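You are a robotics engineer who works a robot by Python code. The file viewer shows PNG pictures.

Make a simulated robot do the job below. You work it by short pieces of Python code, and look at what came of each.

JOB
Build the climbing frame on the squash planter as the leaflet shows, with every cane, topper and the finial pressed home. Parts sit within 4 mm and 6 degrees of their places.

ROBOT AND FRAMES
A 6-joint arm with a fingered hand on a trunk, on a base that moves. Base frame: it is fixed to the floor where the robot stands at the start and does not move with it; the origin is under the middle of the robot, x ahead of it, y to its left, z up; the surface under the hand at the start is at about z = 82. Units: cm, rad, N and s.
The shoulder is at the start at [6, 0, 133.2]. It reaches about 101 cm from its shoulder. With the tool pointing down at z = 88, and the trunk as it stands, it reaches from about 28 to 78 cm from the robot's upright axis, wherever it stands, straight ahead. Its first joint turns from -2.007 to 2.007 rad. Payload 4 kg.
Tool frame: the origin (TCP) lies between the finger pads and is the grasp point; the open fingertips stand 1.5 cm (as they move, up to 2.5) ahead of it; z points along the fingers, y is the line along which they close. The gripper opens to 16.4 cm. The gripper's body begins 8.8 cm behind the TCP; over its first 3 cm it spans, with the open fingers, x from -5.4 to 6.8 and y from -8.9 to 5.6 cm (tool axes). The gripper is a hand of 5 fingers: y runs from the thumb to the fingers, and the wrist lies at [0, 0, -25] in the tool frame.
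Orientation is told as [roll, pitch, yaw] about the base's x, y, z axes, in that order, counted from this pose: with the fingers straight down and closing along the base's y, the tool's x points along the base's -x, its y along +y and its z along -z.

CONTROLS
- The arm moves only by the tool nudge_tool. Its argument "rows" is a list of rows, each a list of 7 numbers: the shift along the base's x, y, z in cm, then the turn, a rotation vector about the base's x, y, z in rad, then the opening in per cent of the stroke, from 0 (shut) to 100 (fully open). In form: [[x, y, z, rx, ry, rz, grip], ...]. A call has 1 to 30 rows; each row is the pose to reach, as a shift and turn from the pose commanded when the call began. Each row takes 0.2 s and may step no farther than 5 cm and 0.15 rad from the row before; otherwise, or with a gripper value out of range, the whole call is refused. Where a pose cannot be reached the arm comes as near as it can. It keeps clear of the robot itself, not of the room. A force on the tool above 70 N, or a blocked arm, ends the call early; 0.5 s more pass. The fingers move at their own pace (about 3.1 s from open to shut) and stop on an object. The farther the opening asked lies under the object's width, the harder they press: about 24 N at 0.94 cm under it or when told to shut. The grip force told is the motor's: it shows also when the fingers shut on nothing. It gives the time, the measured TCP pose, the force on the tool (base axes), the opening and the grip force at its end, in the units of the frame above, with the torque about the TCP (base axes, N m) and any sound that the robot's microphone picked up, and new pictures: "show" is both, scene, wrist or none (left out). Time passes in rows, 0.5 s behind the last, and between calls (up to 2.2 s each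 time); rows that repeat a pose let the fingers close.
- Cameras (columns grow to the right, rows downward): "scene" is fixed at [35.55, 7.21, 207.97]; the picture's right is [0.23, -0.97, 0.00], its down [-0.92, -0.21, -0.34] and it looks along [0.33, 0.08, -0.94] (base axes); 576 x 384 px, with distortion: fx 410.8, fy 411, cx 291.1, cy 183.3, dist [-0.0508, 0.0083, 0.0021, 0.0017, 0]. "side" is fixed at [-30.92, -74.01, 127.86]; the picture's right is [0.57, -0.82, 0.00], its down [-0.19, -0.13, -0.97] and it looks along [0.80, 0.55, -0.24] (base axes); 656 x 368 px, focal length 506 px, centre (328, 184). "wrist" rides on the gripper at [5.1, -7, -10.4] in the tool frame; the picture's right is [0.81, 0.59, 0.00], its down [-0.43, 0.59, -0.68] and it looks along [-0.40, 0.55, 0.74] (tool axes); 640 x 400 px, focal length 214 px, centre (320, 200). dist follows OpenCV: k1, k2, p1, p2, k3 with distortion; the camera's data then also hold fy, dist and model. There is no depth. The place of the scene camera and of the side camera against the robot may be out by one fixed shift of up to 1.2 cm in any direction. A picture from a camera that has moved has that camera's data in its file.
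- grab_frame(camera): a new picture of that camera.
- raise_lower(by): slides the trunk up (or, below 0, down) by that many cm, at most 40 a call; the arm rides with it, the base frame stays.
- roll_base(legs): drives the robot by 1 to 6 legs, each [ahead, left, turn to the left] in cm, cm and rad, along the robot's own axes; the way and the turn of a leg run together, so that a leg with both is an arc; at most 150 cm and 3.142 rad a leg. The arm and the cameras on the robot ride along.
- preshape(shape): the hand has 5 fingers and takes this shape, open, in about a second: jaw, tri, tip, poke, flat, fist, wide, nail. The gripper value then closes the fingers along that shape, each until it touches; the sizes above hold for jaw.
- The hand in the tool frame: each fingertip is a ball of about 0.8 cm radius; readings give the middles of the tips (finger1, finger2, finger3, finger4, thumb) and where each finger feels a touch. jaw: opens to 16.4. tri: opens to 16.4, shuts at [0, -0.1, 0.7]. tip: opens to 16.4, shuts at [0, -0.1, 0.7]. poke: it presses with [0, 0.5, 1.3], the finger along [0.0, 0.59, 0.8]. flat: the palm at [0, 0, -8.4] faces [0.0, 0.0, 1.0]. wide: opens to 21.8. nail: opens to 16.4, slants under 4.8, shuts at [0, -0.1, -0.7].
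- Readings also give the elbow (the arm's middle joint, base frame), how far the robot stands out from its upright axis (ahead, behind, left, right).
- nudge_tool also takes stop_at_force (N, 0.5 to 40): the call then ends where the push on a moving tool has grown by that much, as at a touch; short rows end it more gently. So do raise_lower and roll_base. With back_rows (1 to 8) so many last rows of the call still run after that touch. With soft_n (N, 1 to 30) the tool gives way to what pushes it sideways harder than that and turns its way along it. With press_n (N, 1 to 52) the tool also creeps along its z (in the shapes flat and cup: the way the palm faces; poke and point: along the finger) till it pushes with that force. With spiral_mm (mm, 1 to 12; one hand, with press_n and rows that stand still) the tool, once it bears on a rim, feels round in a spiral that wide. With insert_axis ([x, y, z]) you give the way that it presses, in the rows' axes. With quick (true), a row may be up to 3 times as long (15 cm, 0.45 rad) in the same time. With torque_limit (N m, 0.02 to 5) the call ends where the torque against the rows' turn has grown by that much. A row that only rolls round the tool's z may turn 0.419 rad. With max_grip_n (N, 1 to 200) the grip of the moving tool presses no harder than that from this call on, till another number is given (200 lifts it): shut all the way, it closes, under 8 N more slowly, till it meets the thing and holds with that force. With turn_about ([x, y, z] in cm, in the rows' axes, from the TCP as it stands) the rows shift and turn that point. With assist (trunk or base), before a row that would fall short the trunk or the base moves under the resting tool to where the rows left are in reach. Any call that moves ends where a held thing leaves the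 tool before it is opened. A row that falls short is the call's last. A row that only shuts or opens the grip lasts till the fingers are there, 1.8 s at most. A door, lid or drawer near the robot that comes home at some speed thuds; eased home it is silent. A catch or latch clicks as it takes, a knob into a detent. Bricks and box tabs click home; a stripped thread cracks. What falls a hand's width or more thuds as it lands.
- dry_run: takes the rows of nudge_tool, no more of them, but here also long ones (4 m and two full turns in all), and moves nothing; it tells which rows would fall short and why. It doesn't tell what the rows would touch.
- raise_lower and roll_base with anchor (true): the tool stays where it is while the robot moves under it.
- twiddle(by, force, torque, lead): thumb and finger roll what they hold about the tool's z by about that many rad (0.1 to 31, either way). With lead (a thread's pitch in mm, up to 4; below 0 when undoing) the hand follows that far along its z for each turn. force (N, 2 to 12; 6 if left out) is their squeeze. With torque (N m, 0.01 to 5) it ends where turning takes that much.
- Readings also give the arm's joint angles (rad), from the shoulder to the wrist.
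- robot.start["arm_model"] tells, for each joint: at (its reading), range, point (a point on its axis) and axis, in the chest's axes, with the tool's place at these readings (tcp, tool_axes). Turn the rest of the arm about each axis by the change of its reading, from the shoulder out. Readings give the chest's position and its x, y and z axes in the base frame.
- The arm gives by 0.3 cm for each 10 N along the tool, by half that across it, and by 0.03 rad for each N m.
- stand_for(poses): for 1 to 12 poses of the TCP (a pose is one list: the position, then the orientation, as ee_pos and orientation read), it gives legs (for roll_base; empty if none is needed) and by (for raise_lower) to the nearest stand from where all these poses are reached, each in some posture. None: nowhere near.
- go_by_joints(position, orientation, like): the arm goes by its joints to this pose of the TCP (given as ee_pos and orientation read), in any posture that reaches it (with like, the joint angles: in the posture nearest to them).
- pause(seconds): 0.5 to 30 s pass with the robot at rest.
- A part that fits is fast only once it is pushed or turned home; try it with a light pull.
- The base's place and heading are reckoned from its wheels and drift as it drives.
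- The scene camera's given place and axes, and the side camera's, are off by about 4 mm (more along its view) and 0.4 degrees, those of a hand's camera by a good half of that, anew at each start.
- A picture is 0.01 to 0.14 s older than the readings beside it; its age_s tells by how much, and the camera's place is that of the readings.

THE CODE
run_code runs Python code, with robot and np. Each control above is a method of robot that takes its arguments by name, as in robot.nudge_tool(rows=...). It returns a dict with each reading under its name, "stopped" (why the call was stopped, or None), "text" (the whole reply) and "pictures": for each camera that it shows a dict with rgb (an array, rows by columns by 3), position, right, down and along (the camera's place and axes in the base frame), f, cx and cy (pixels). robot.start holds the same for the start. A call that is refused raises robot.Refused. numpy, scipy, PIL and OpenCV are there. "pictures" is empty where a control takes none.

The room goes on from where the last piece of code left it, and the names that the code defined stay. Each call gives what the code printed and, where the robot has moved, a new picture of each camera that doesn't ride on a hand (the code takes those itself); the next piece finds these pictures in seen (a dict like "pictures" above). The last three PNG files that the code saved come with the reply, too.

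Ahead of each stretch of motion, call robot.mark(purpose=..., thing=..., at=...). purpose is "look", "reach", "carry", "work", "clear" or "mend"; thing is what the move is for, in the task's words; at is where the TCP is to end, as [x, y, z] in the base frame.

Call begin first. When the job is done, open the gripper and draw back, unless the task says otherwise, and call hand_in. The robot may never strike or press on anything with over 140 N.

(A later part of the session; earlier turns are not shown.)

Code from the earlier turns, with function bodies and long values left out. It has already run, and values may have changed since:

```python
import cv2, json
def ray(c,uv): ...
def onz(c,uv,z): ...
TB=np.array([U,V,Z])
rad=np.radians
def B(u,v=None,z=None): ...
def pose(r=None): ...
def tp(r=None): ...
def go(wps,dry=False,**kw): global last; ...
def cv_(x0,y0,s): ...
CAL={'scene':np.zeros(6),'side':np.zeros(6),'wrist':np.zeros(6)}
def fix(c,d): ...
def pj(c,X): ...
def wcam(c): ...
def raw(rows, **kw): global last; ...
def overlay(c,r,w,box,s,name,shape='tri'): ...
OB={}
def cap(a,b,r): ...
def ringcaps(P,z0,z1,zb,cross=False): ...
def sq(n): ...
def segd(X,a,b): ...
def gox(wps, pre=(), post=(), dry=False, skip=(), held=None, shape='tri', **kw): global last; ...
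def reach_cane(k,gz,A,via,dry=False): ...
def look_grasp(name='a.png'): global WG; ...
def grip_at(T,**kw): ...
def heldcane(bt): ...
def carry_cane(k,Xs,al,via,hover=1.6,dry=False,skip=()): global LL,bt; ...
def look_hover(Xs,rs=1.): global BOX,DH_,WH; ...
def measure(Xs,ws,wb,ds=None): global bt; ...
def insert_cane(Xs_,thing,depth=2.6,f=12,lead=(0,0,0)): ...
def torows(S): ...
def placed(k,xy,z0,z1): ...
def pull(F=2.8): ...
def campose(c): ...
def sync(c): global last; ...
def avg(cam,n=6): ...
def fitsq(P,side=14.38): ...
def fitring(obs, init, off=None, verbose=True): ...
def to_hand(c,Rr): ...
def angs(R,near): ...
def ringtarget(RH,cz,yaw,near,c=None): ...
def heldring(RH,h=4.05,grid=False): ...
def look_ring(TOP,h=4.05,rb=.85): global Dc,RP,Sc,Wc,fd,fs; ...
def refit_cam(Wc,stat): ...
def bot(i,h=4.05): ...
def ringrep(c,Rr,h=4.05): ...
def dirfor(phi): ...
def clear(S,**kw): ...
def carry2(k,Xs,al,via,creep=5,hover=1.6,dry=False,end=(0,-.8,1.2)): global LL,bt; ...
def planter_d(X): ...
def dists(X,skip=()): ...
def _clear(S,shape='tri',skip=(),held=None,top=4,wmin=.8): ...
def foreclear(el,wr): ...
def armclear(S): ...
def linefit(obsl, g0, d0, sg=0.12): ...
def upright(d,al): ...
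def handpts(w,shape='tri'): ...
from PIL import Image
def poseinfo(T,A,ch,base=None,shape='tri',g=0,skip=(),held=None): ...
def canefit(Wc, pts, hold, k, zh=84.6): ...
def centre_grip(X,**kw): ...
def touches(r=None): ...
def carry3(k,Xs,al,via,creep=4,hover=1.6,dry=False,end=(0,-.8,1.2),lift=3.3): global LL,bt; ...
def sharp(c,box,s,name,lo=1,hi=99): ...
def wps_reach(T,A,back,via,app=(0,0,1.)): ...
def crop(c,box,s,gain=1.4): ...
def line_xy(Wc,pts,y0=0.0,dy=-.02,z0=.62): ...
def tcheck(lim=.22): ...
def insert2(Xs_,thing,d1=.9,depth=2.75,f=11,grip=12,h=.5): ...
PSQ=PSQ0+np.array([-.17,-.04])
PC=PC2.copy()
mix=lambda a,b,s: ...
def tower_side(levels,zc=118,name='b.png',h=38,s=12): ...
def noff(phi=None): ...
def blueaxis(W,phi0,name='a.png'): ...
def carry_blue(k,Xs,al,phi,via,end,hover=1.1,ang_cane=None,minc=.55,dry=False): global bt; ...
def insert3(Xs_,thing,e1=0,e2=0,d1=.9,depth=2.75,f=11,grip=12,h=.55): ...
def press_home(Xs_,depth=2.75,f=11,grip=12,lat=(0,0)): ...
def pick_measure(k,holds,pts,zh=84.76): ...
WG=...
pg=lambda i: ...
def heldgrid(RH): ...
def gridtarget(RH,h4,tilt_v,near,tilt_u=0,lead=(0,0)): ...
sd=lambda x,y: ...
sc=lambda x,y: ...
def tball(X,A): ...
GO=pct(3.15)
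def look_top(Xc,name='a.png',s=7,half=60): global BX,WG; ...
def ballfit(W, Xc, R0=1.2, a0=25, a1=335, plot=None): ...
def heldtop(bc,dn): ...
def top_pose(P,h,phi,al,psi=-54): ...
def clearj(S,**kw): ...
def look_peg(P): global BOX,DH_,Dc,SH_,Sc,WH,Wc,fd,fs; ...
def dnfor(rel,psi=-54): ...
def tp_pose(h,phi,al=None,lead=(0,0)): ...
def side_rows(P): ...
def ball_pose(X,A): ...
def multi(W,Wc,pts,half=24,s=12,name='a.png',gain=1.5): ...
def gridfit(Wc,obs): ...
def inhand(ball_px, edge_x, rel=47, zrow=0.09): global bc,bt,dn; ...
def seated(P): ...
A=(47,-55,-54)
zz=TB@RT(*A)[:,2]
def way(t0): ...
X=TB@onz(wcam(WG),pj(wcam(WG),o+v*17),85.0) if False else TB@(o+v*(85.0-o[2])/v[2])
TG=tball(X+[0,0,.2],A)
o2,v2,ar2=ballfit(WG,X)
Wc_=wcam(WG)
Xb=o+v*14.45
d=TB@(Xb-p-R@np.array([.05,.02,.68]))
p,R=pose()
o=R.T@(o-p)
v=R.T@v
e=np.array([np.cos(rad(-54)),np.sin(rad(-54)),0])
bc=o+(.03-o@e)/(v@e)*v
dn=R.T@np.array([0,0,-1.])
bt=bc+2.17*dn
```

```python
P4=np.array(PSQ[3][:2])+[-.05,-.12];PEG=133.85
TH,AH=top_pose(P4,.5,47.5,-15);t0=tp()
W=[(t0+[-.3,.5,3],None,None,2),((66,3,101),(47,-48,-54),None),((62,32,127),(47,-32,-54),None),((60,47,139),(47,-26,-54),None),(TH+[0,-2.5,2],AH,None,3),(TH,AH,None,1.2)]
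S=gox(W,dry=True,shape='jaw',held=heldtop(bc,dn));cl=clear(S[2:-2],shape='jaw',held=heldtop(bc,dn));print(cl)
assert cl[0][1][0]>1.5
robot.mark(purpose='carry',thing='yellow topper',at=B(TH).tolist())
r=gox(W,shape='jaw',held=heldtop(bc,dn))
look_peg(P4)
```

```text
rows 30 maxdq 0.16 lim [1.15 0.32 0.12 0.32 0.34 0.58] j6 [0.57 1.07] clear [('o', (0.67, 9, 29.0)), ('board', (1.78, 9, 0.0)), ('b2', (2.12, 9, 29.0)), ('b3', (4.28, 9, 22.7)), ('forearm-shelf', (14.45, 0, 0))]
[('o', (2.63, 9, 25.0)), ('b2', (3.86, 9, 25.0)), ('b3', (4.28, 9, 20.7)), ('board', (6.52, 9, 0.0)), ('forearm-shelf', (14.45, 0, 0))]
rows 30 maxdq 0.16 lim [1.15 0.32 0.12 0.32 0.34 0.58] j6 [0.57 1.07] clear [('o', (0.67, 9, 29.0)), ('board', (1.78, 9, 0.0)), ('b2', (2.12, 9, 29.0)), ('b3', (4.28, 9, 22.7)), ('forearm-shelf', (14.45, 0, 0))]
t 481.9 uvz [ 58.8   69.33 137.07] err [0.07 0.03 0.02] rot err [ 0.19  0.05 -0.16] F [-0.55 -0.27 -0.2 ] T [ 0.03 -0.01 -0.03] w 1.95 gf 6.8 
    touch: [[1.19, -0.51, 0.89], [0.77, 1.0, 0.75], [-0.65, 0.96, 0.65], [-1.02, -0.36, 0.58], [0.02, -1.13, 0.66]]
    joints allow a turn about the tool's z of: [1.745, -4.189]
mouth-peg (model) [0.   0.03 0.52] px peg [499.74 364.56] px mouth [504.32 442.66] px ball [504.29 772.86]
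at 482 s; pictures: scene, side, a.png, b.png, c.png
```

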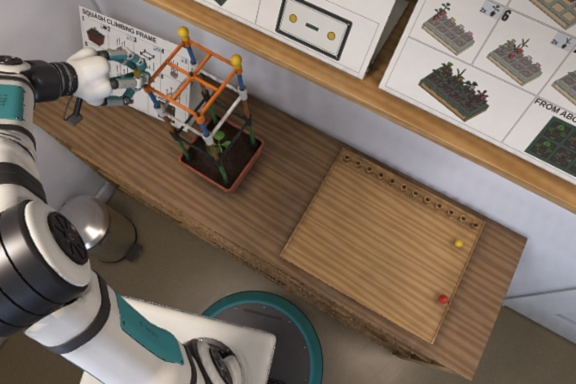

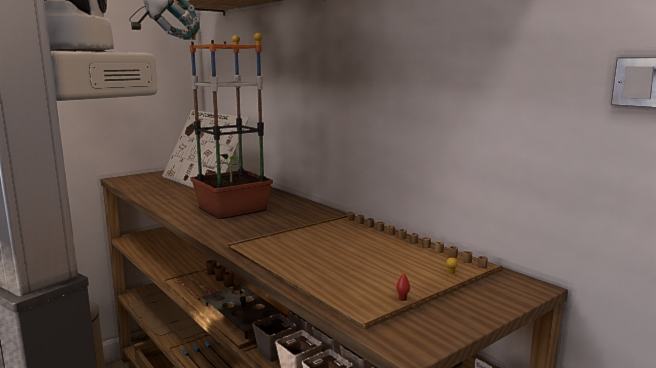

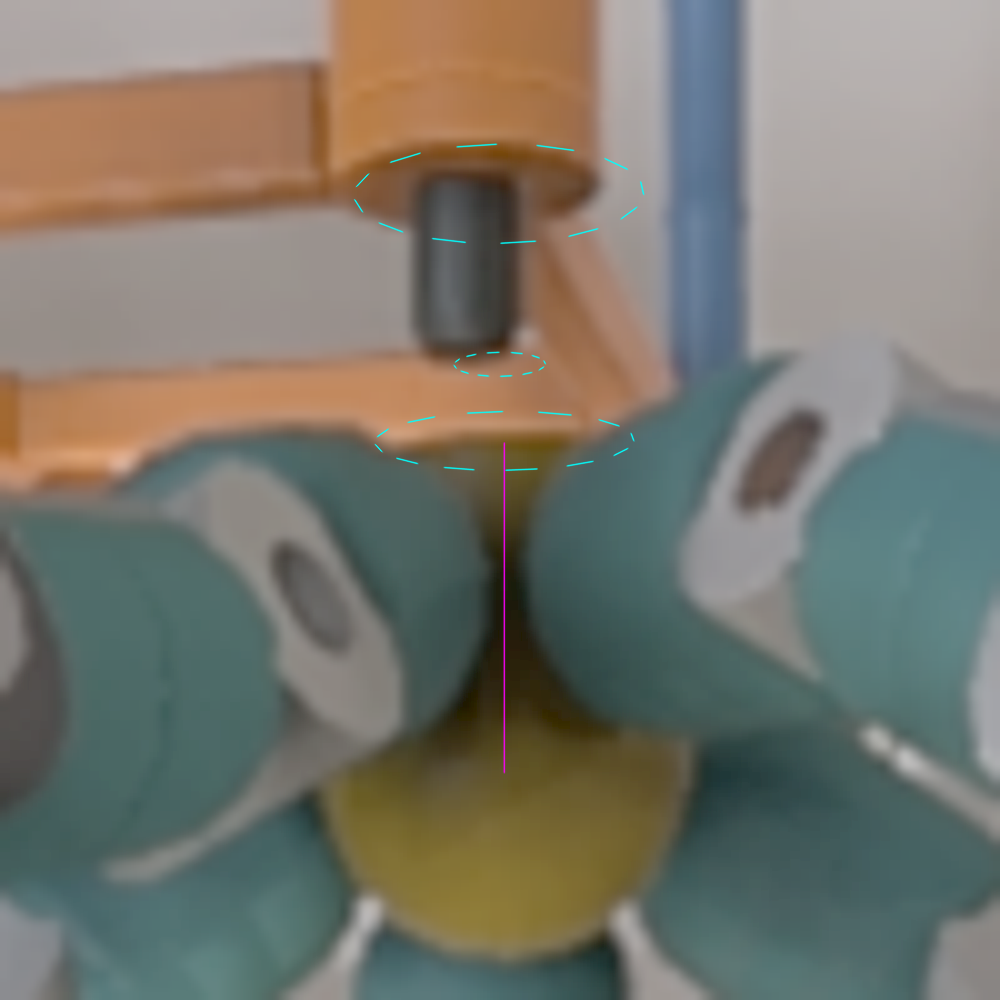

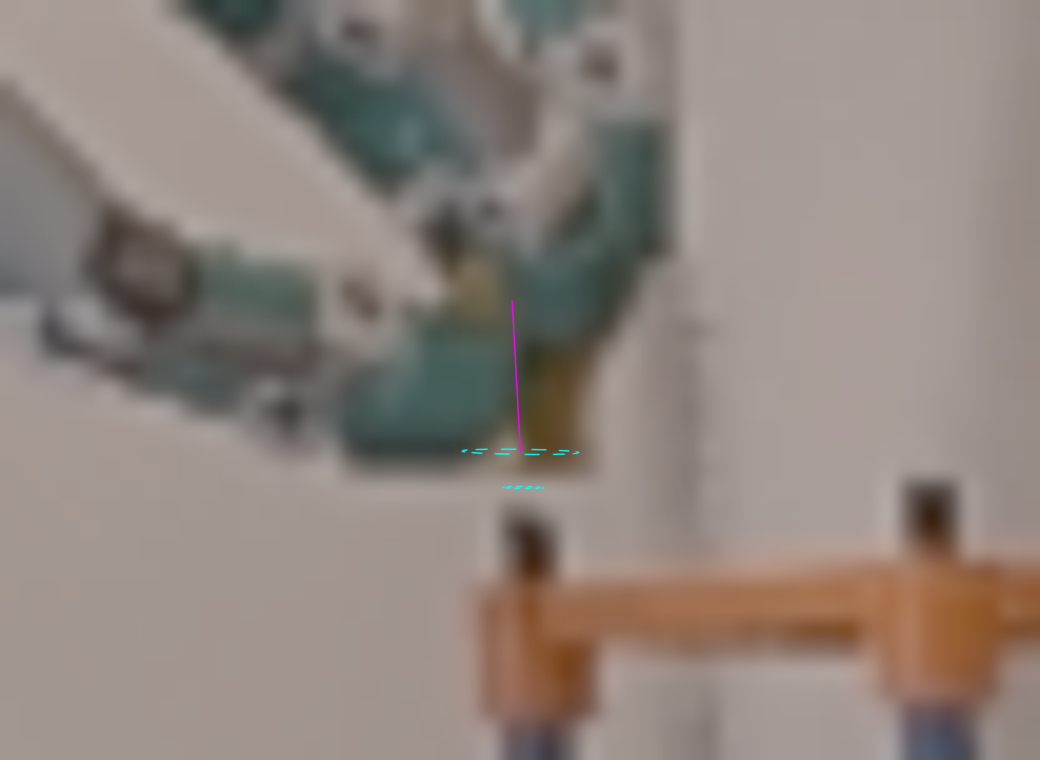

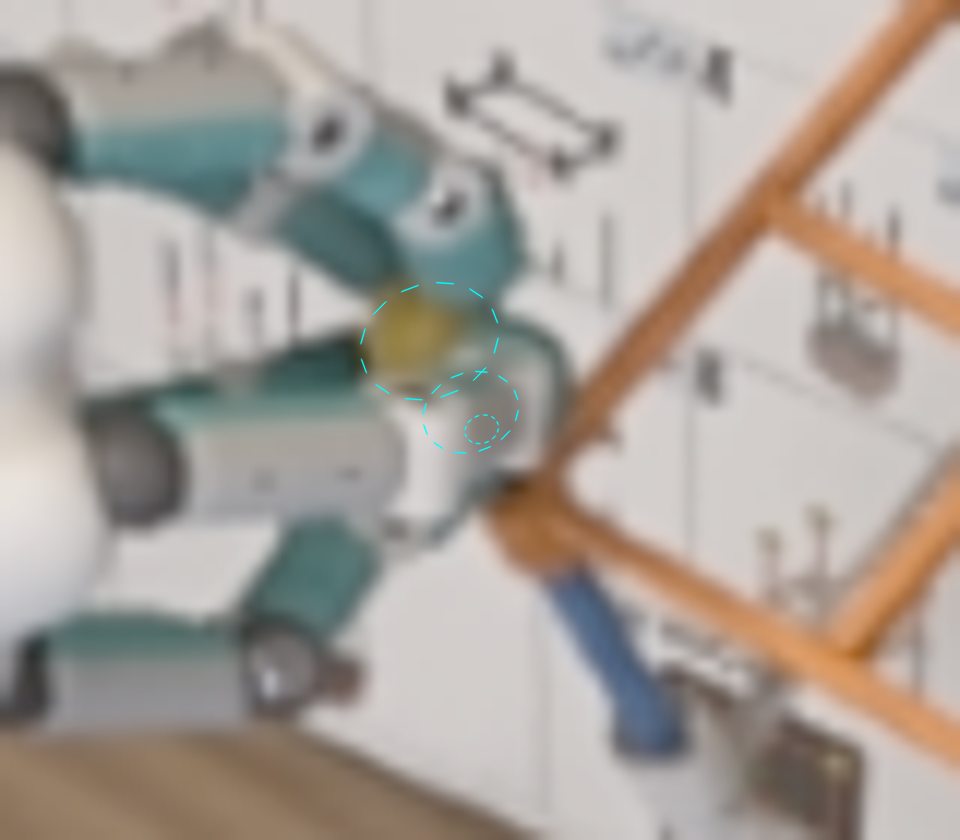

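```python
DH_=avg('side',40);Dc=fix(DH_,CAL['side'])
c=pj(Dc,B(*P4,PEG)).round().astype(int);print(c)
im=DH_['rgb'].astype(float)
def big(im,bx,s,g=1.8): return np.clip(cv2.resize(im[bx[1]:bx[3],bx[0]:bx[2]],None,fx=s,fy=s,interpolation=cv2.INTER_LANCZOS4)*g,0,255).astype(np.uint8)
c2=pj(Dc,B(72.95,54.15,PEG)).round().astype(int)
a=big(im,(c[0]-12,c[1]-14,c[0]+12,c[1]+12),30);b=big(im,(c2[0]-12,c2[1]-14,c2[0]+12,c2[1]+12),30)
Image.fromarray(np.hstack([a,b])).save('a.png')
np.set_printoptions(linewidth=200)
L=im@[.299,.587,.114]
print(np.arange(c[0]-5,c[0]+8));print(L[c[1]-9:c[1]+8,c[0]-5:c[0]+8].round(0).astype(int))
print(np.arange(c2[0]-7,c2[0]+8));print(L[c2[1]-9:c2[1]+12,c2[0]-7:c2[0]+8].round(0).astype(int))
WH=avg('wrist',16)
Image.fromarray(big(WH['rgb'].astype(float),(BOX[0]+25,BOX[1]+28,BOX[0]+75,BOX[1]+78),20,2.2)).save('b.png')
```

```text
[192  40]
[187 188 189 190 191 192 193 194 195 196 197 198 199]
[[ 64  43  46  48  40  36  36  35  28  24  57  89  86]
 [ 39  35  37  39  38  32  36  34  27  38  87  90  81]
 [ 42  43  44  43  37  19  23  27  35  75 106  90  82]
 [ 41  40  41  41  33  19  25  30  51 104 107  89  82]
 [ 41  41  40  40  32  26  31  35  69 113 105  91  83]
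 [ 40  41  39  39  31  27  33  41  81 109 105  93  84]
 [ 32  33  32  34  48  29  32  42  82 109 105  94  85]
 [ 24  23  31  54  84  39  32  41  70 109 105  95  85]
 [ 58  57  72  84  78  57  56  61  77 108 105  95  85]
 [113 111 111 113 111 111 113 110 107 108 105  96  85]
 [108 108 108 110  72  72  99 109 105 106 105  96  86]
 [106 105 107 112  44  22  56 110 106 105 105  97  92]
 [106 106 108 114  56  14  39 115 108 106 106  98  93]
 [105 106 108 113  59  20  44 117 110 109 109 105  99]
 [106 106  96  82  66  47  66  82  78  78  76  79  79]
 [106 107  95  63  66  47  66  68  68  69  69  73  76]
 [105 107  96  67  73  52  63  67  66  70  70  68  68]]
[250 251 252 253 254 255 256 257 258 259 260 261 262 263 264]
[[ 77  77  75  75  73  71  67  65  64  63  63  63  62  61  61]
 [ 78  77  76  75  73  68  71  71  67  66  62  63  63  62  62]
 [ 79  78  77  76  72  77 104 111  99  89  71  63  64  64  64]
 [ 80  79  77  76  88 116 122 110 100  89  75  65  65  65  64]
 [ 81  80  78  79 101 111 114 102  96  82  67  63  65  66  66]
 [ 81  80  78  80  99 101 102  93  87  75  61  57  68  67  67]
 [ 81  80  79  84  90  91  91  81  72  65  59  54  67  68  68]
 [ 81  80  80  80  81  78  77  70  64  61  54  53  67  69  68]
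 [ 82  81  81  80  73  61  60  58  56  53  47  55  69  69  68]
 [ 82  81  80  80  80  70  70  64  57  50  47  66  70  69  68]
 [ 82  81  80  79  80  81  92  88  75  62  54  67  68  68  68]
 [ 82  81  80  79  79  82  93  89  76  63  55  65  67  67  67]
 [ 83  81  80  80  79  80  97  95  78  65  57  65  67  66  66]
 [ 85  83  82  83  81  79  94  93  78  66  58  65  66  66  67]
 [ 62  62  61  61  59  55  73  74  61  52  44  60  66  66  67]
 [ 58  57  56  55  54  52  67  70  60  53  48  62  67  66  67]
 [ 52  52  51  51  50  47  65  74  61  51  44  58  67  67  67]
 [ 73  78  76  76  81  65  66  75  61  51  44  57  68  68  68]
 [ 88  88  87  87  87  68  64  72  59  50  43  57  69  70  69]
 [ 87  87  86  86  87  71  61  69  58  51  43  56  70  71  70]
 [ 86  86  85  85  86  70  54  54  50  43  43  53  70  72  71]]
at 482 s; pictures: a.png, b.png
```

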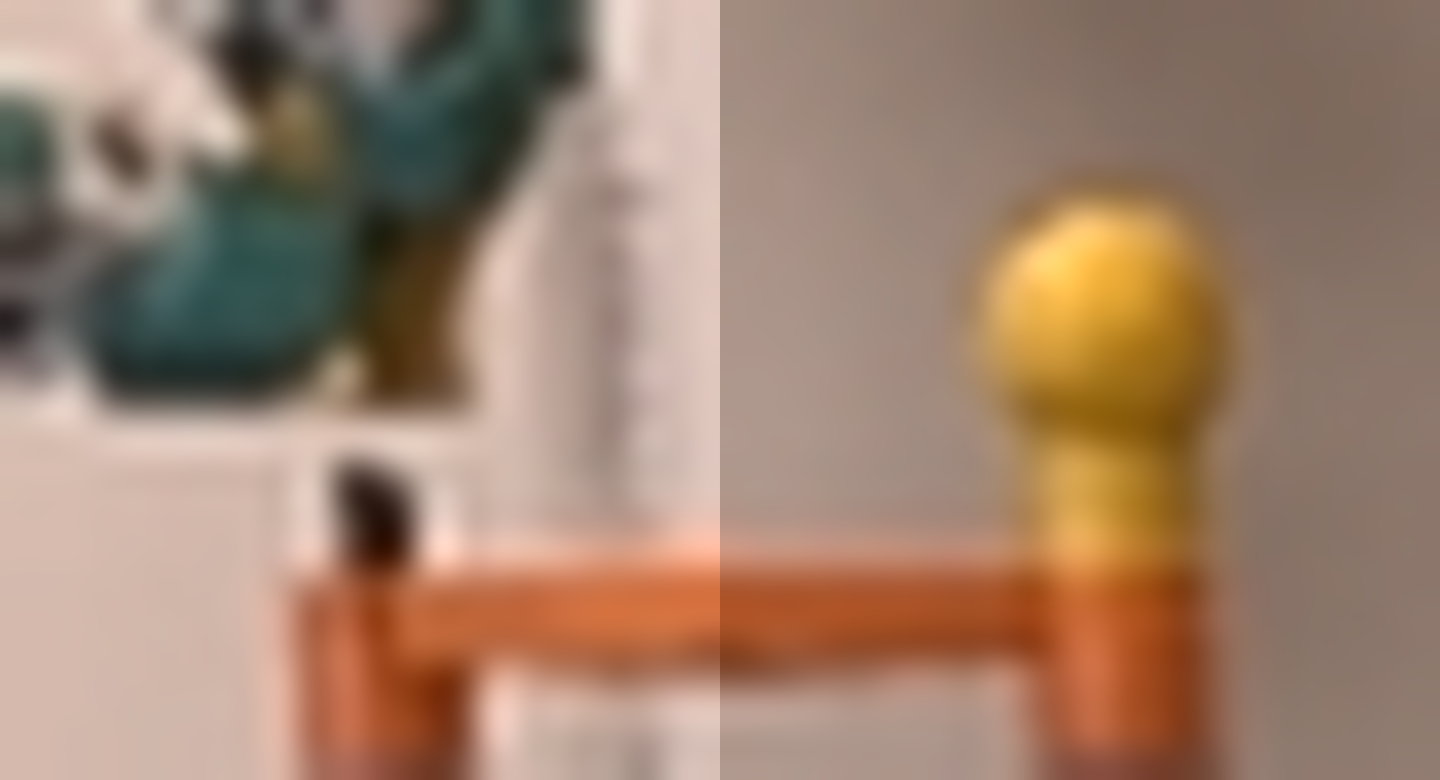

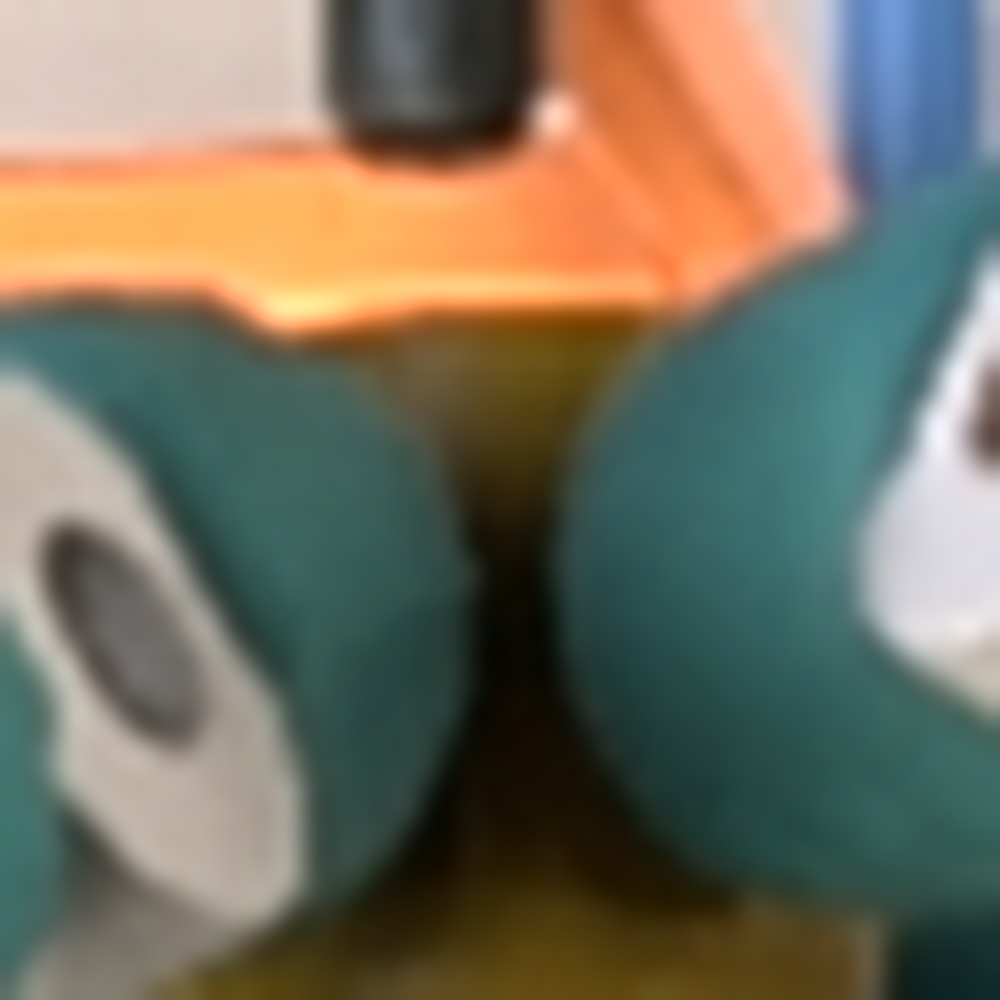

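```python
Wc=wcam(WH)
pts=[B(*P4,PEG-.1),B(PSQ[2][0]-.05,PSQ[2][1]-.12,PEG-.1),B(PC[0]-.05,PC[1]-.12,PEG-.1)]
mp=multi(WH,Wc,pts,half=20,s=14)
Image.fromarray(WH['rgb']).resize((1280,800)).save('b.png')
```

```text
pred [283 281]
pred [845 287]
pred [1402  283]
at 482 s; pictures: a.png, b.png
```

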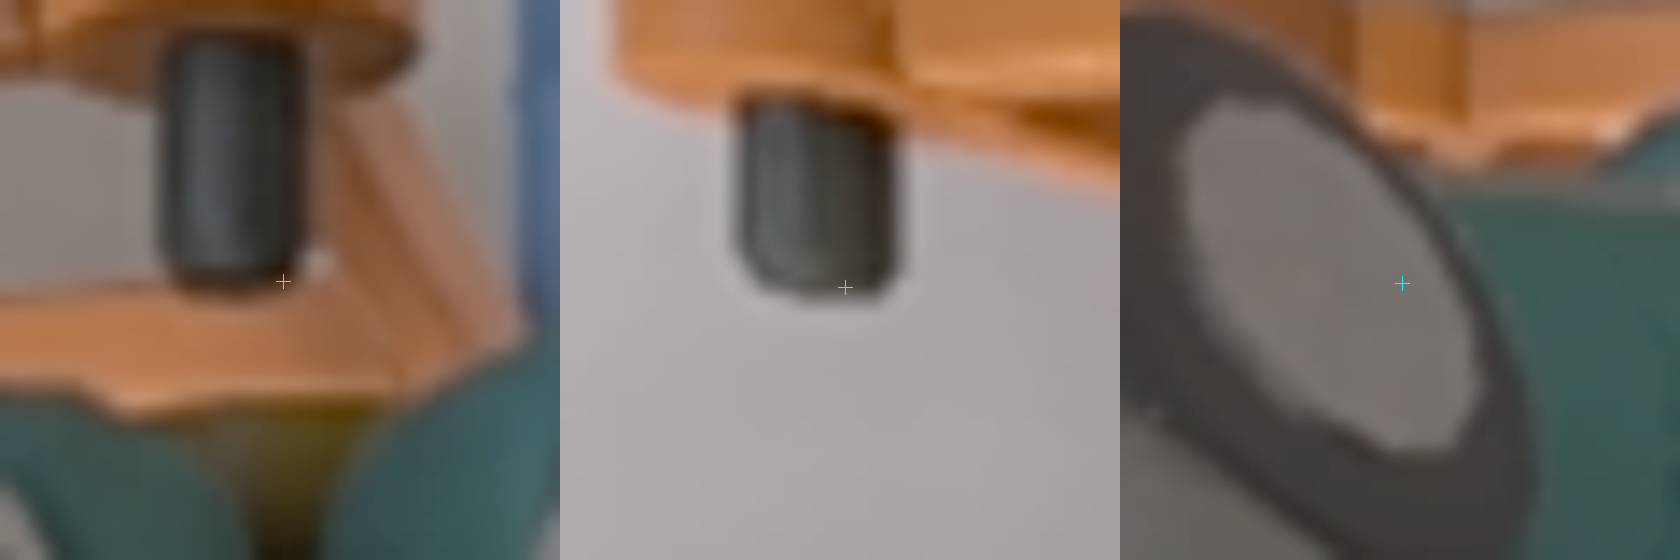

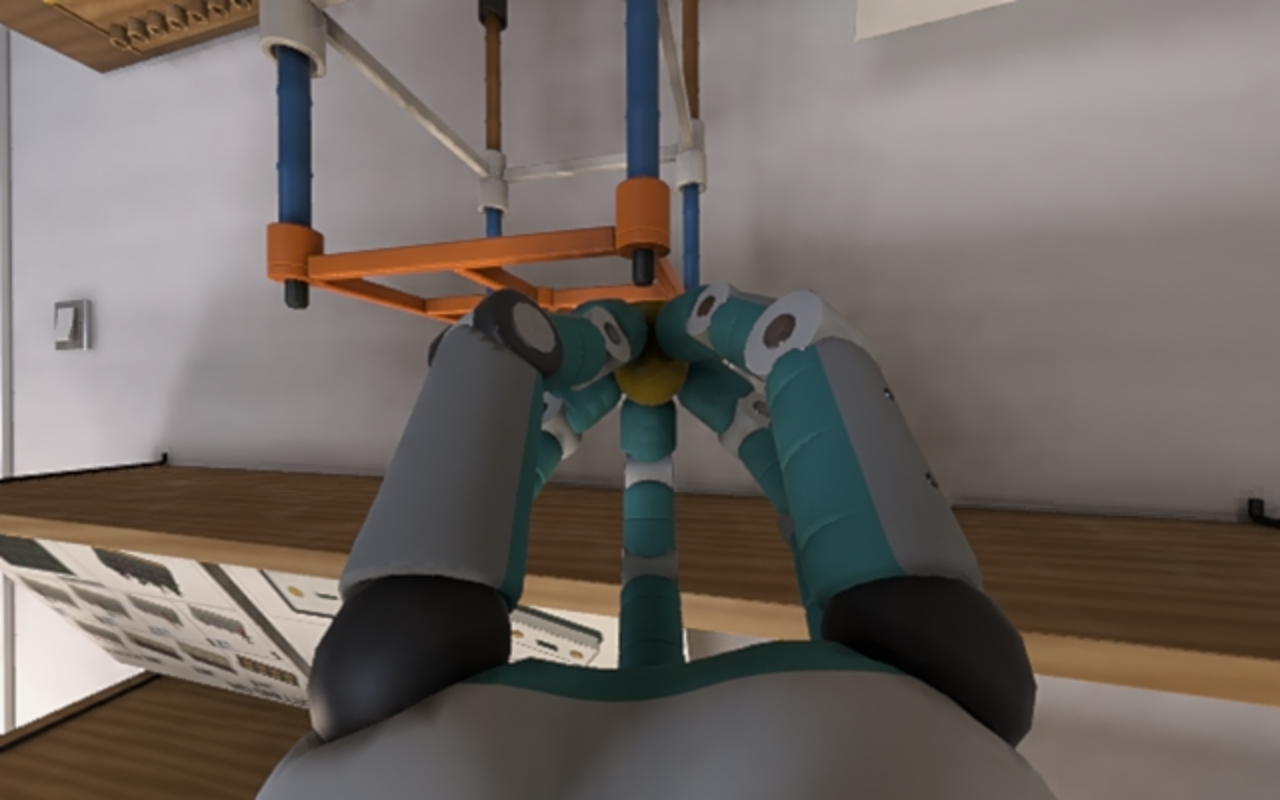

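```python
gf=gridfit(Wc,[((*PSQ[3][:2],133.75),mp(234,280),.15),((*PSQ[2][:2],133.75),mp(820,288),.15)])
Pg=gf((*PSQ[3][:2],133.75));print(Pg)
inhand((509,772.5),491,rel=52)
p,R=pose();print(pj(Dc,B(Pg)),pj(Dc,p+R@bt))
cw=cv_(BOX[0],BOX[1],10)
ts=np.linspace(0,2*np.pi,60);e1=np.cross(dn,[1,0,0]);e1/=np.linalg.norm(e1);e2=np.cross(dn,e1)
q=np.array([(pj(Wc,p+R@(bt+.85*(np.cos(t)*e1+np.sin(t)*e2)))-BOX[:2]+.5)*10 for t in ts]);print('near rim',q[q[:,1].argmin()])
```

```text
grid [-0.03 -0.34 -0.02  0.  ] res [ 0.   0.3 -0.  -0.3  0.5]
[ 59.27  68.99 133.73]
bc [0.1  0.03 0.76] side lean -0.11 mouth-peg [-0.23  0.22  0.64]
[192.06  40.28] [190.9   38.05]
near rim [545.7  415.76]
at 482 s; pictures: none, as the robot has not moved
```

```python
WH=avg('wrist',30);im=WH['rgb'].astype(float)
x0,y0=BOX[0],BOX[1]
for x in (20,30,42,46,50,54,57): print(x,[tuple(im[y0+y,x0+x].round().astype(int).tolist()) for y in range(38,48)])
sub=im[y0+30:y0+100,x0+20:x0+80]
Image.fromarray(np.clip(cv2.resize(sub,None,fx=14,fy=14,interpolation=cv2.INTER_NEAREST)*1.9,0,255).astype(np.uint8)).save('a.png')
sub=DH_['rgb'].astype(float)[26:48,182:202]
Image.fromarray(np.clip(cv2.resize(sub,None,fx=40,fy=40,interpolation=cv2.INTER_NEAREST)*2,0,255).astype(np.uint8)).save('b.png')
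```

```text
20 [(155, 88, 51), (162, 89, 48), (162, 88, 48), (160, 91, 55), (142, 89, 63), (83, 60, 48), (43, 49, 47), (40, 59, 61), (48, 65, 67), (66, 75, 75)]
30 [(157, 85, 46), (157, 84, 43), (158, 88, 49), (148, 91, 60), (90, 58, 40), (46, 42, 34), (36, 47, 44), (32, 50, 48), (29, 49, 48), (29, 48, 48)]
42 [(154, 84, 45), (156, 84, 44), (156, 84, 44), (160, 87, 47), (166, 97, 57), (146, 88, 53), (82, 46, 20), (48, 34, 17), (43, 43, 33), (38, 45, 40)]
46 [(148, 82, 47), (148, 80, 43), (148, 79, 42), (153, 84, 47), (154, 93, 59), (98, 56, 28), (61, 39, 17), (54, 42, 26), (51, 43, 28), (47, 40, 27)]
50 [(132, 72, 41), (135, 72, 40), (136, 72, 38), (143, 78, 43), (148, 90, 55), (92, 52, 19), (58, 36, 6), (51, 38, 11), (49, 38, 13), (45, 36, 12)]
54 [(114, 62, 35), (114, 61, 35), (116, 61, 34), (125, 68, 39), (132, 81, 49), (83, 46, 15), (52, 31, 1), (47, 34, 7), (44, 35, 11), (42, 35, 16)]
57 [(120, 67, 40), (120, 67, 41), (116, 62, 35), (122, 67, 38), (126, 76, 47), (87, 52, 27), (58, 43, 24), (47, 46, 35), (38, 46, 41), (32, 45, 44)]
at 482 s; pictures: a.png, b.png
```

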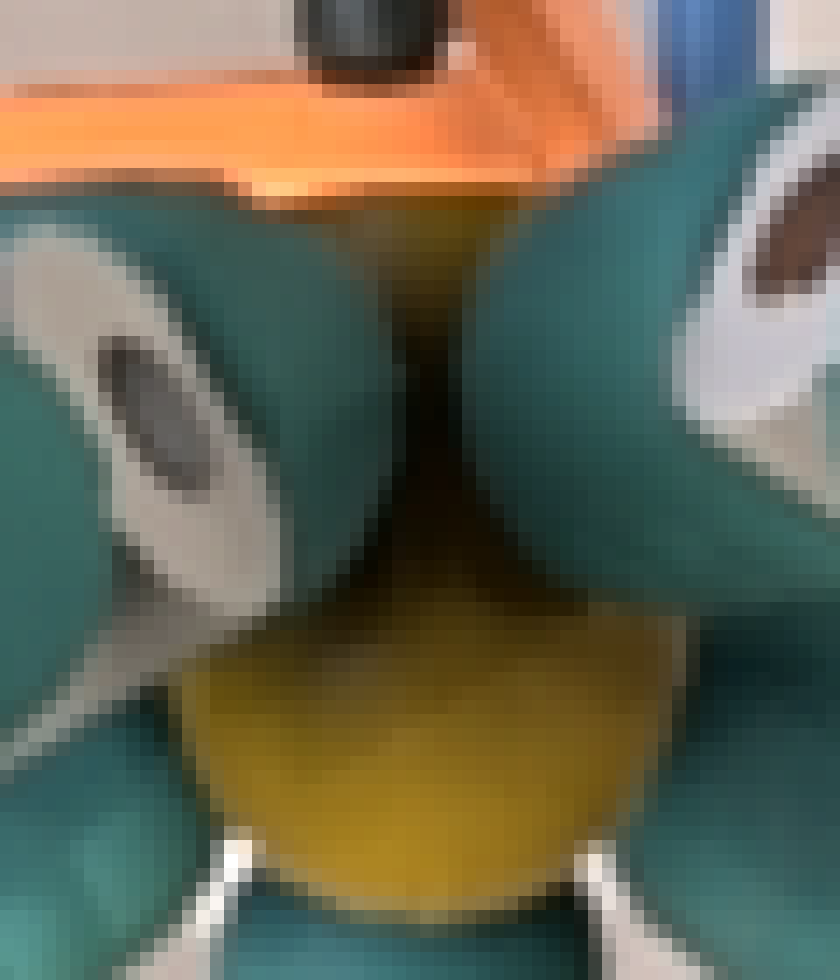

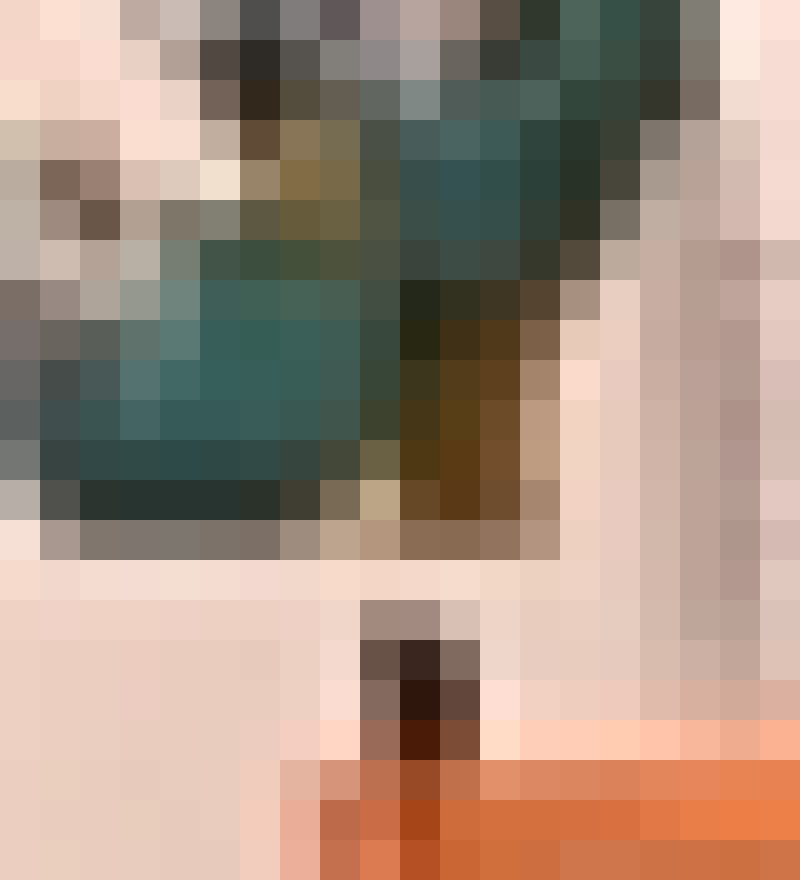

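```python
print(L[44:53,186:200].round().astype(int))
al=rad(-15);er=np.array([np.cos(al),np.sin(al),0]);el=np.array([-np.sin(al),np.cos(al),0])
d=-.07*er-.16*el+[0,0,-.33];print(d)
robot.mark(purpose='carry',thing='yellow topper',at=B(tp()+d).tolist())
t0=tp();r=go([(t0+d,None,None)],vmax=1,stop_at_force=3)
print(tp()-t0)
Pk=Pg.copy();look_peg(Pk)
DH_=avg('side',30);L=DH_['rgb'].astype(float)@[.299,.587,.114];print(np.arange(186,200));print(L[32:53,186:200].round().astype(int))
```

```text
[[106 105 106 108 113  59  20  44 117 110 109 109 105  99]
 [105 106 106  96  82  66  47  66  82  78  78  76  79  79]
 [105 106 107  95  63  66  47  66  68  68  69  69  73  76]
 [105 105 107  96  67  73  52  63  67  66  70  70  68  68]
 [105 105 107 101  69  76  55  49  42  52  93  92  82  77]
 [105 106 106 103  69  75  60  48  37  55 113 109 106 101]
 [105 105 106 103  68  74  61  52  41  55 112 108 101  95]
 [105 105 106 103  71  69  58  47  40  59 102 106 101  94]
 [105 105 106 108 102  53  45  32  55 103 108 106 102  90]]
[-0.11 -0.14 -0.33]
t 482.6 uvz [ 58.66  69.2  136.69] err [ 0.09  0.03 -0.05] rot err [0.08 0.11 0.39] F [ 0.4 -0.3 -0.1] T [0.   0.03 0.01] w 1.95 gf 7.1 
    touch: [[1.24, -0.52, 0.84], [0.71, 0.97, 0.7], [-0.73, 0.97, 0.64], [-1.11, -0.33, 0.65], [0.04, -1.11, 0.75]]
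    joints allow a turn about the tool's z of: [1.745, -4.189]
[-0.02 -0.1  -0.38]
mouth-peg (model) [-0.26  0.12  0.23] px peg [503.35 392.74] px mouth [511.   417.58] px ball [529.  752.5]
[186 187 188 189 190 191 192 193 194 195 196 197 198 199]
[[ 62  69  48  27  27  25  33  35  34  32  26  48  90  84]
 [ 61  40  41  41  40  26  28  34  34  30  44  97  95  85]
 [ 60  42  42  45  43  37  22  22  27  35  77 104  93  84]
 [ 53  42  40  40  40  34  23  24  27  49 105 108  93  84]
 [ 45  41  40  40  40  33  30  33  38  69 110 107  93  85]
 [ 40  39  40  39  39  30  30  35  45  82 111 106  94  85]
 [ 35  34  34  33  34  44  33  33  46  82 110 106  95  86]
 [ 27  29  26  31  51  82  42  35  49  71 109 106  95  85]
 [ 60  60  58  74  90  92  60  66  84  90 108 105  96  85]
 [113 113 112 112 114  75  72 103 113 106 107 104  96  85]
 [108 108 108 110 114  46  24  59 112 107 106 105  97  92]
 [106 106 106 109 115  57  12  39 116 109 106 106  98  93]
 [106 106 106 109 113  59  19  44 117 111 110 109 105  99]
 [106 106 106  96  82  65  47  65  82  78  77  76  77  78]
 [105 106 107  95  63  66  47  65  67  67  68  69  73  75]
 [105 106 107  97  67  74  52  63  66  65  68  69  67  67]
 [105 105 108 102  69  76  55  49  41  51  93  92  82  77]
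 [105 105 106 103  69  75  60  48  37  55 113 109 106 101]
 [105 105 106 103  68  74  61  52  41  55 111 108 101  95]
 [105 105 106 102  71  69  58  47  39  59 102 106 102  95]
 [105 105 106 108 101  53  45  32  55 101 108 106 101  90]]
at 483 s; pictures: scene, side, a.png, b.png, c.png
```

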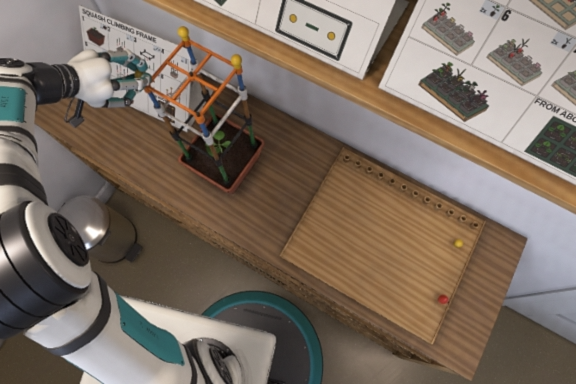

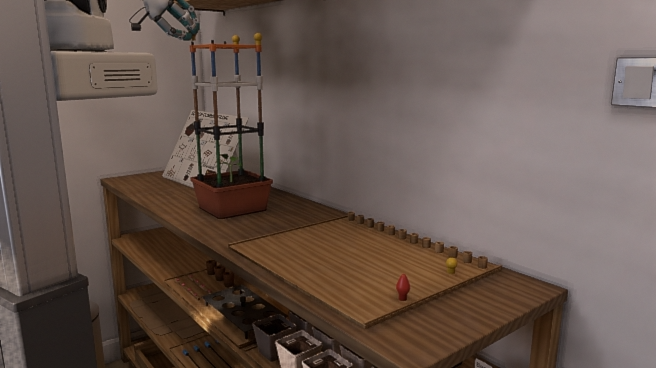

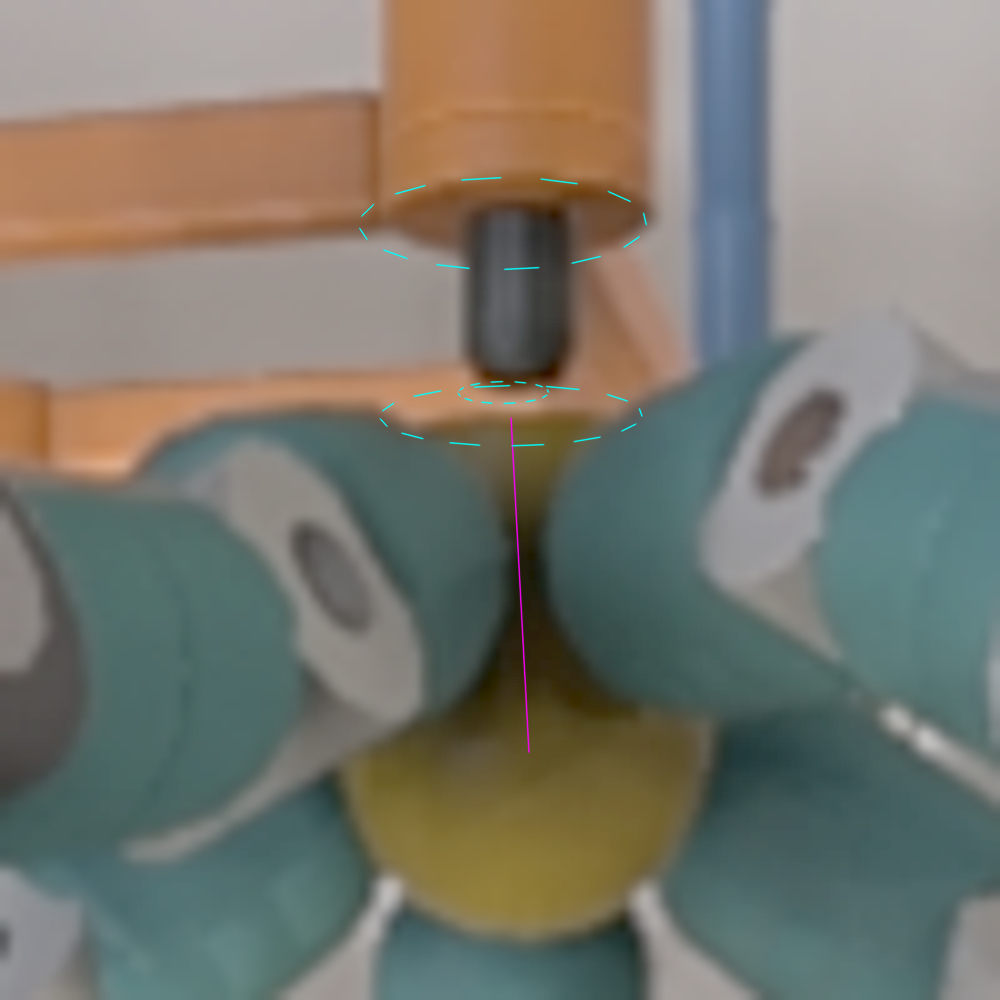

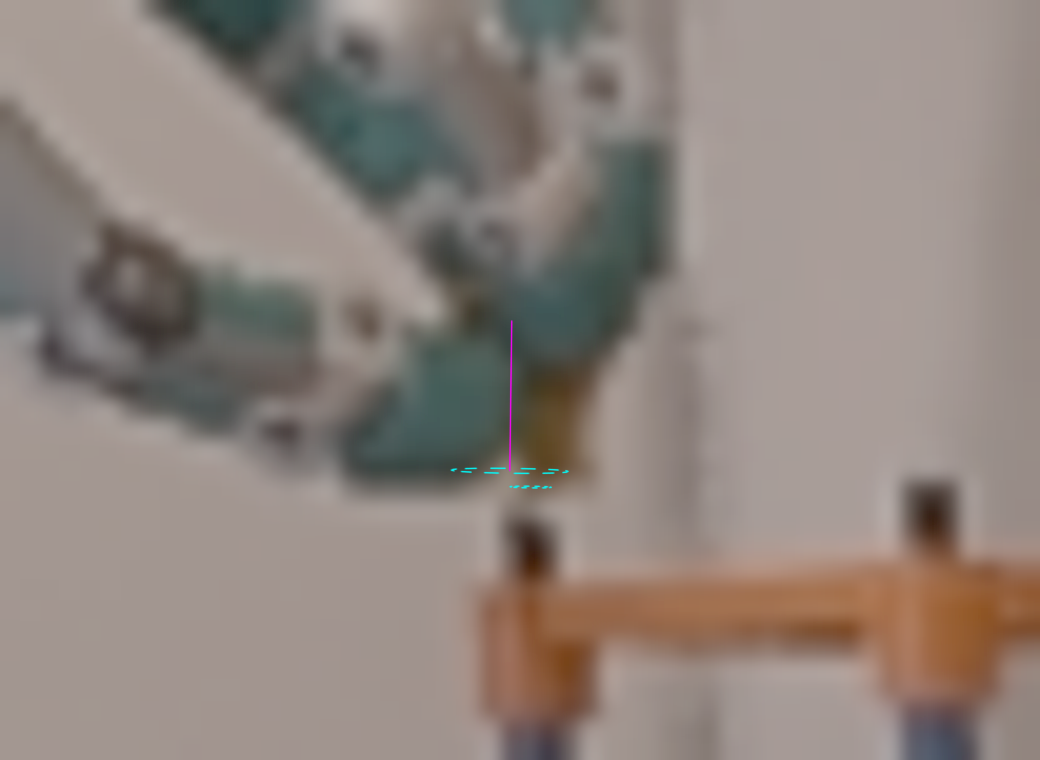

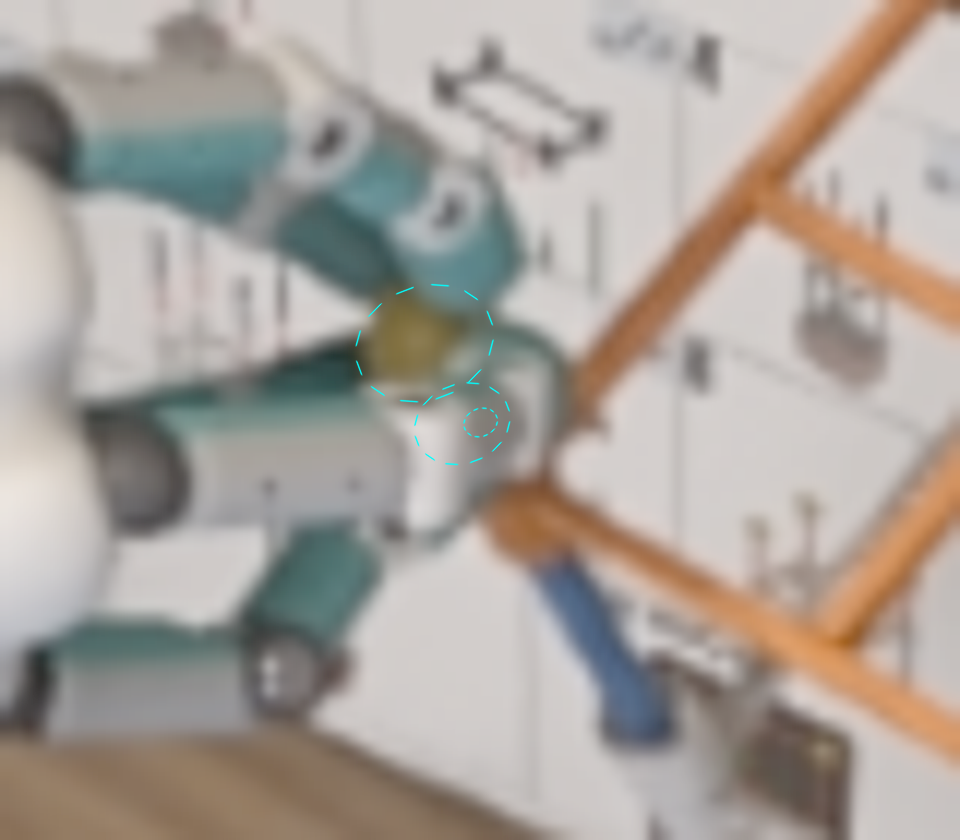

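```python
t0=tp();d=-.11*er
robot.mark(purpose='carry',thing='yellow topper',at=B(t0+d+[0,0,-.7]).tolist())
r=raw([[d[0],d[1],-.06,0],[d[0],d[1],-.25,0],[d[0],d[1],-.48,0],[d[0],d[1],-.7,0]],stop_at_force=3.5)
print(tp()-t0)
look_peg(Pk)
```

```text
t 483.8 uvz [ 58.49  69.21 136.03]  rot err [0.08 0.11 0.39] F [ 0.13 -0.79  0.4 ] T [ 0.    0.02 -0.03] w 1.96 gf 7.1 
    touch: [[1.25, -0.45, 0.86], [0.79, 1.03, 0.66], [-0.67, 1.08, 0.69], [-1.1, -0.26, 0.63], [-0.02, -1.03, 0.71]]
    joints allow a turn about the tool's z of: [1.745, -4.189]
[-0.17  0.01 -0.75]
mouth-peg (model) [-0.46  0.11 -0.45] px peg [501.   441.21] px mouth [501.   357.58] px ball [519.  692.5]
at 484 s; pictures: scene, side, a.png, b.png, c.png
```

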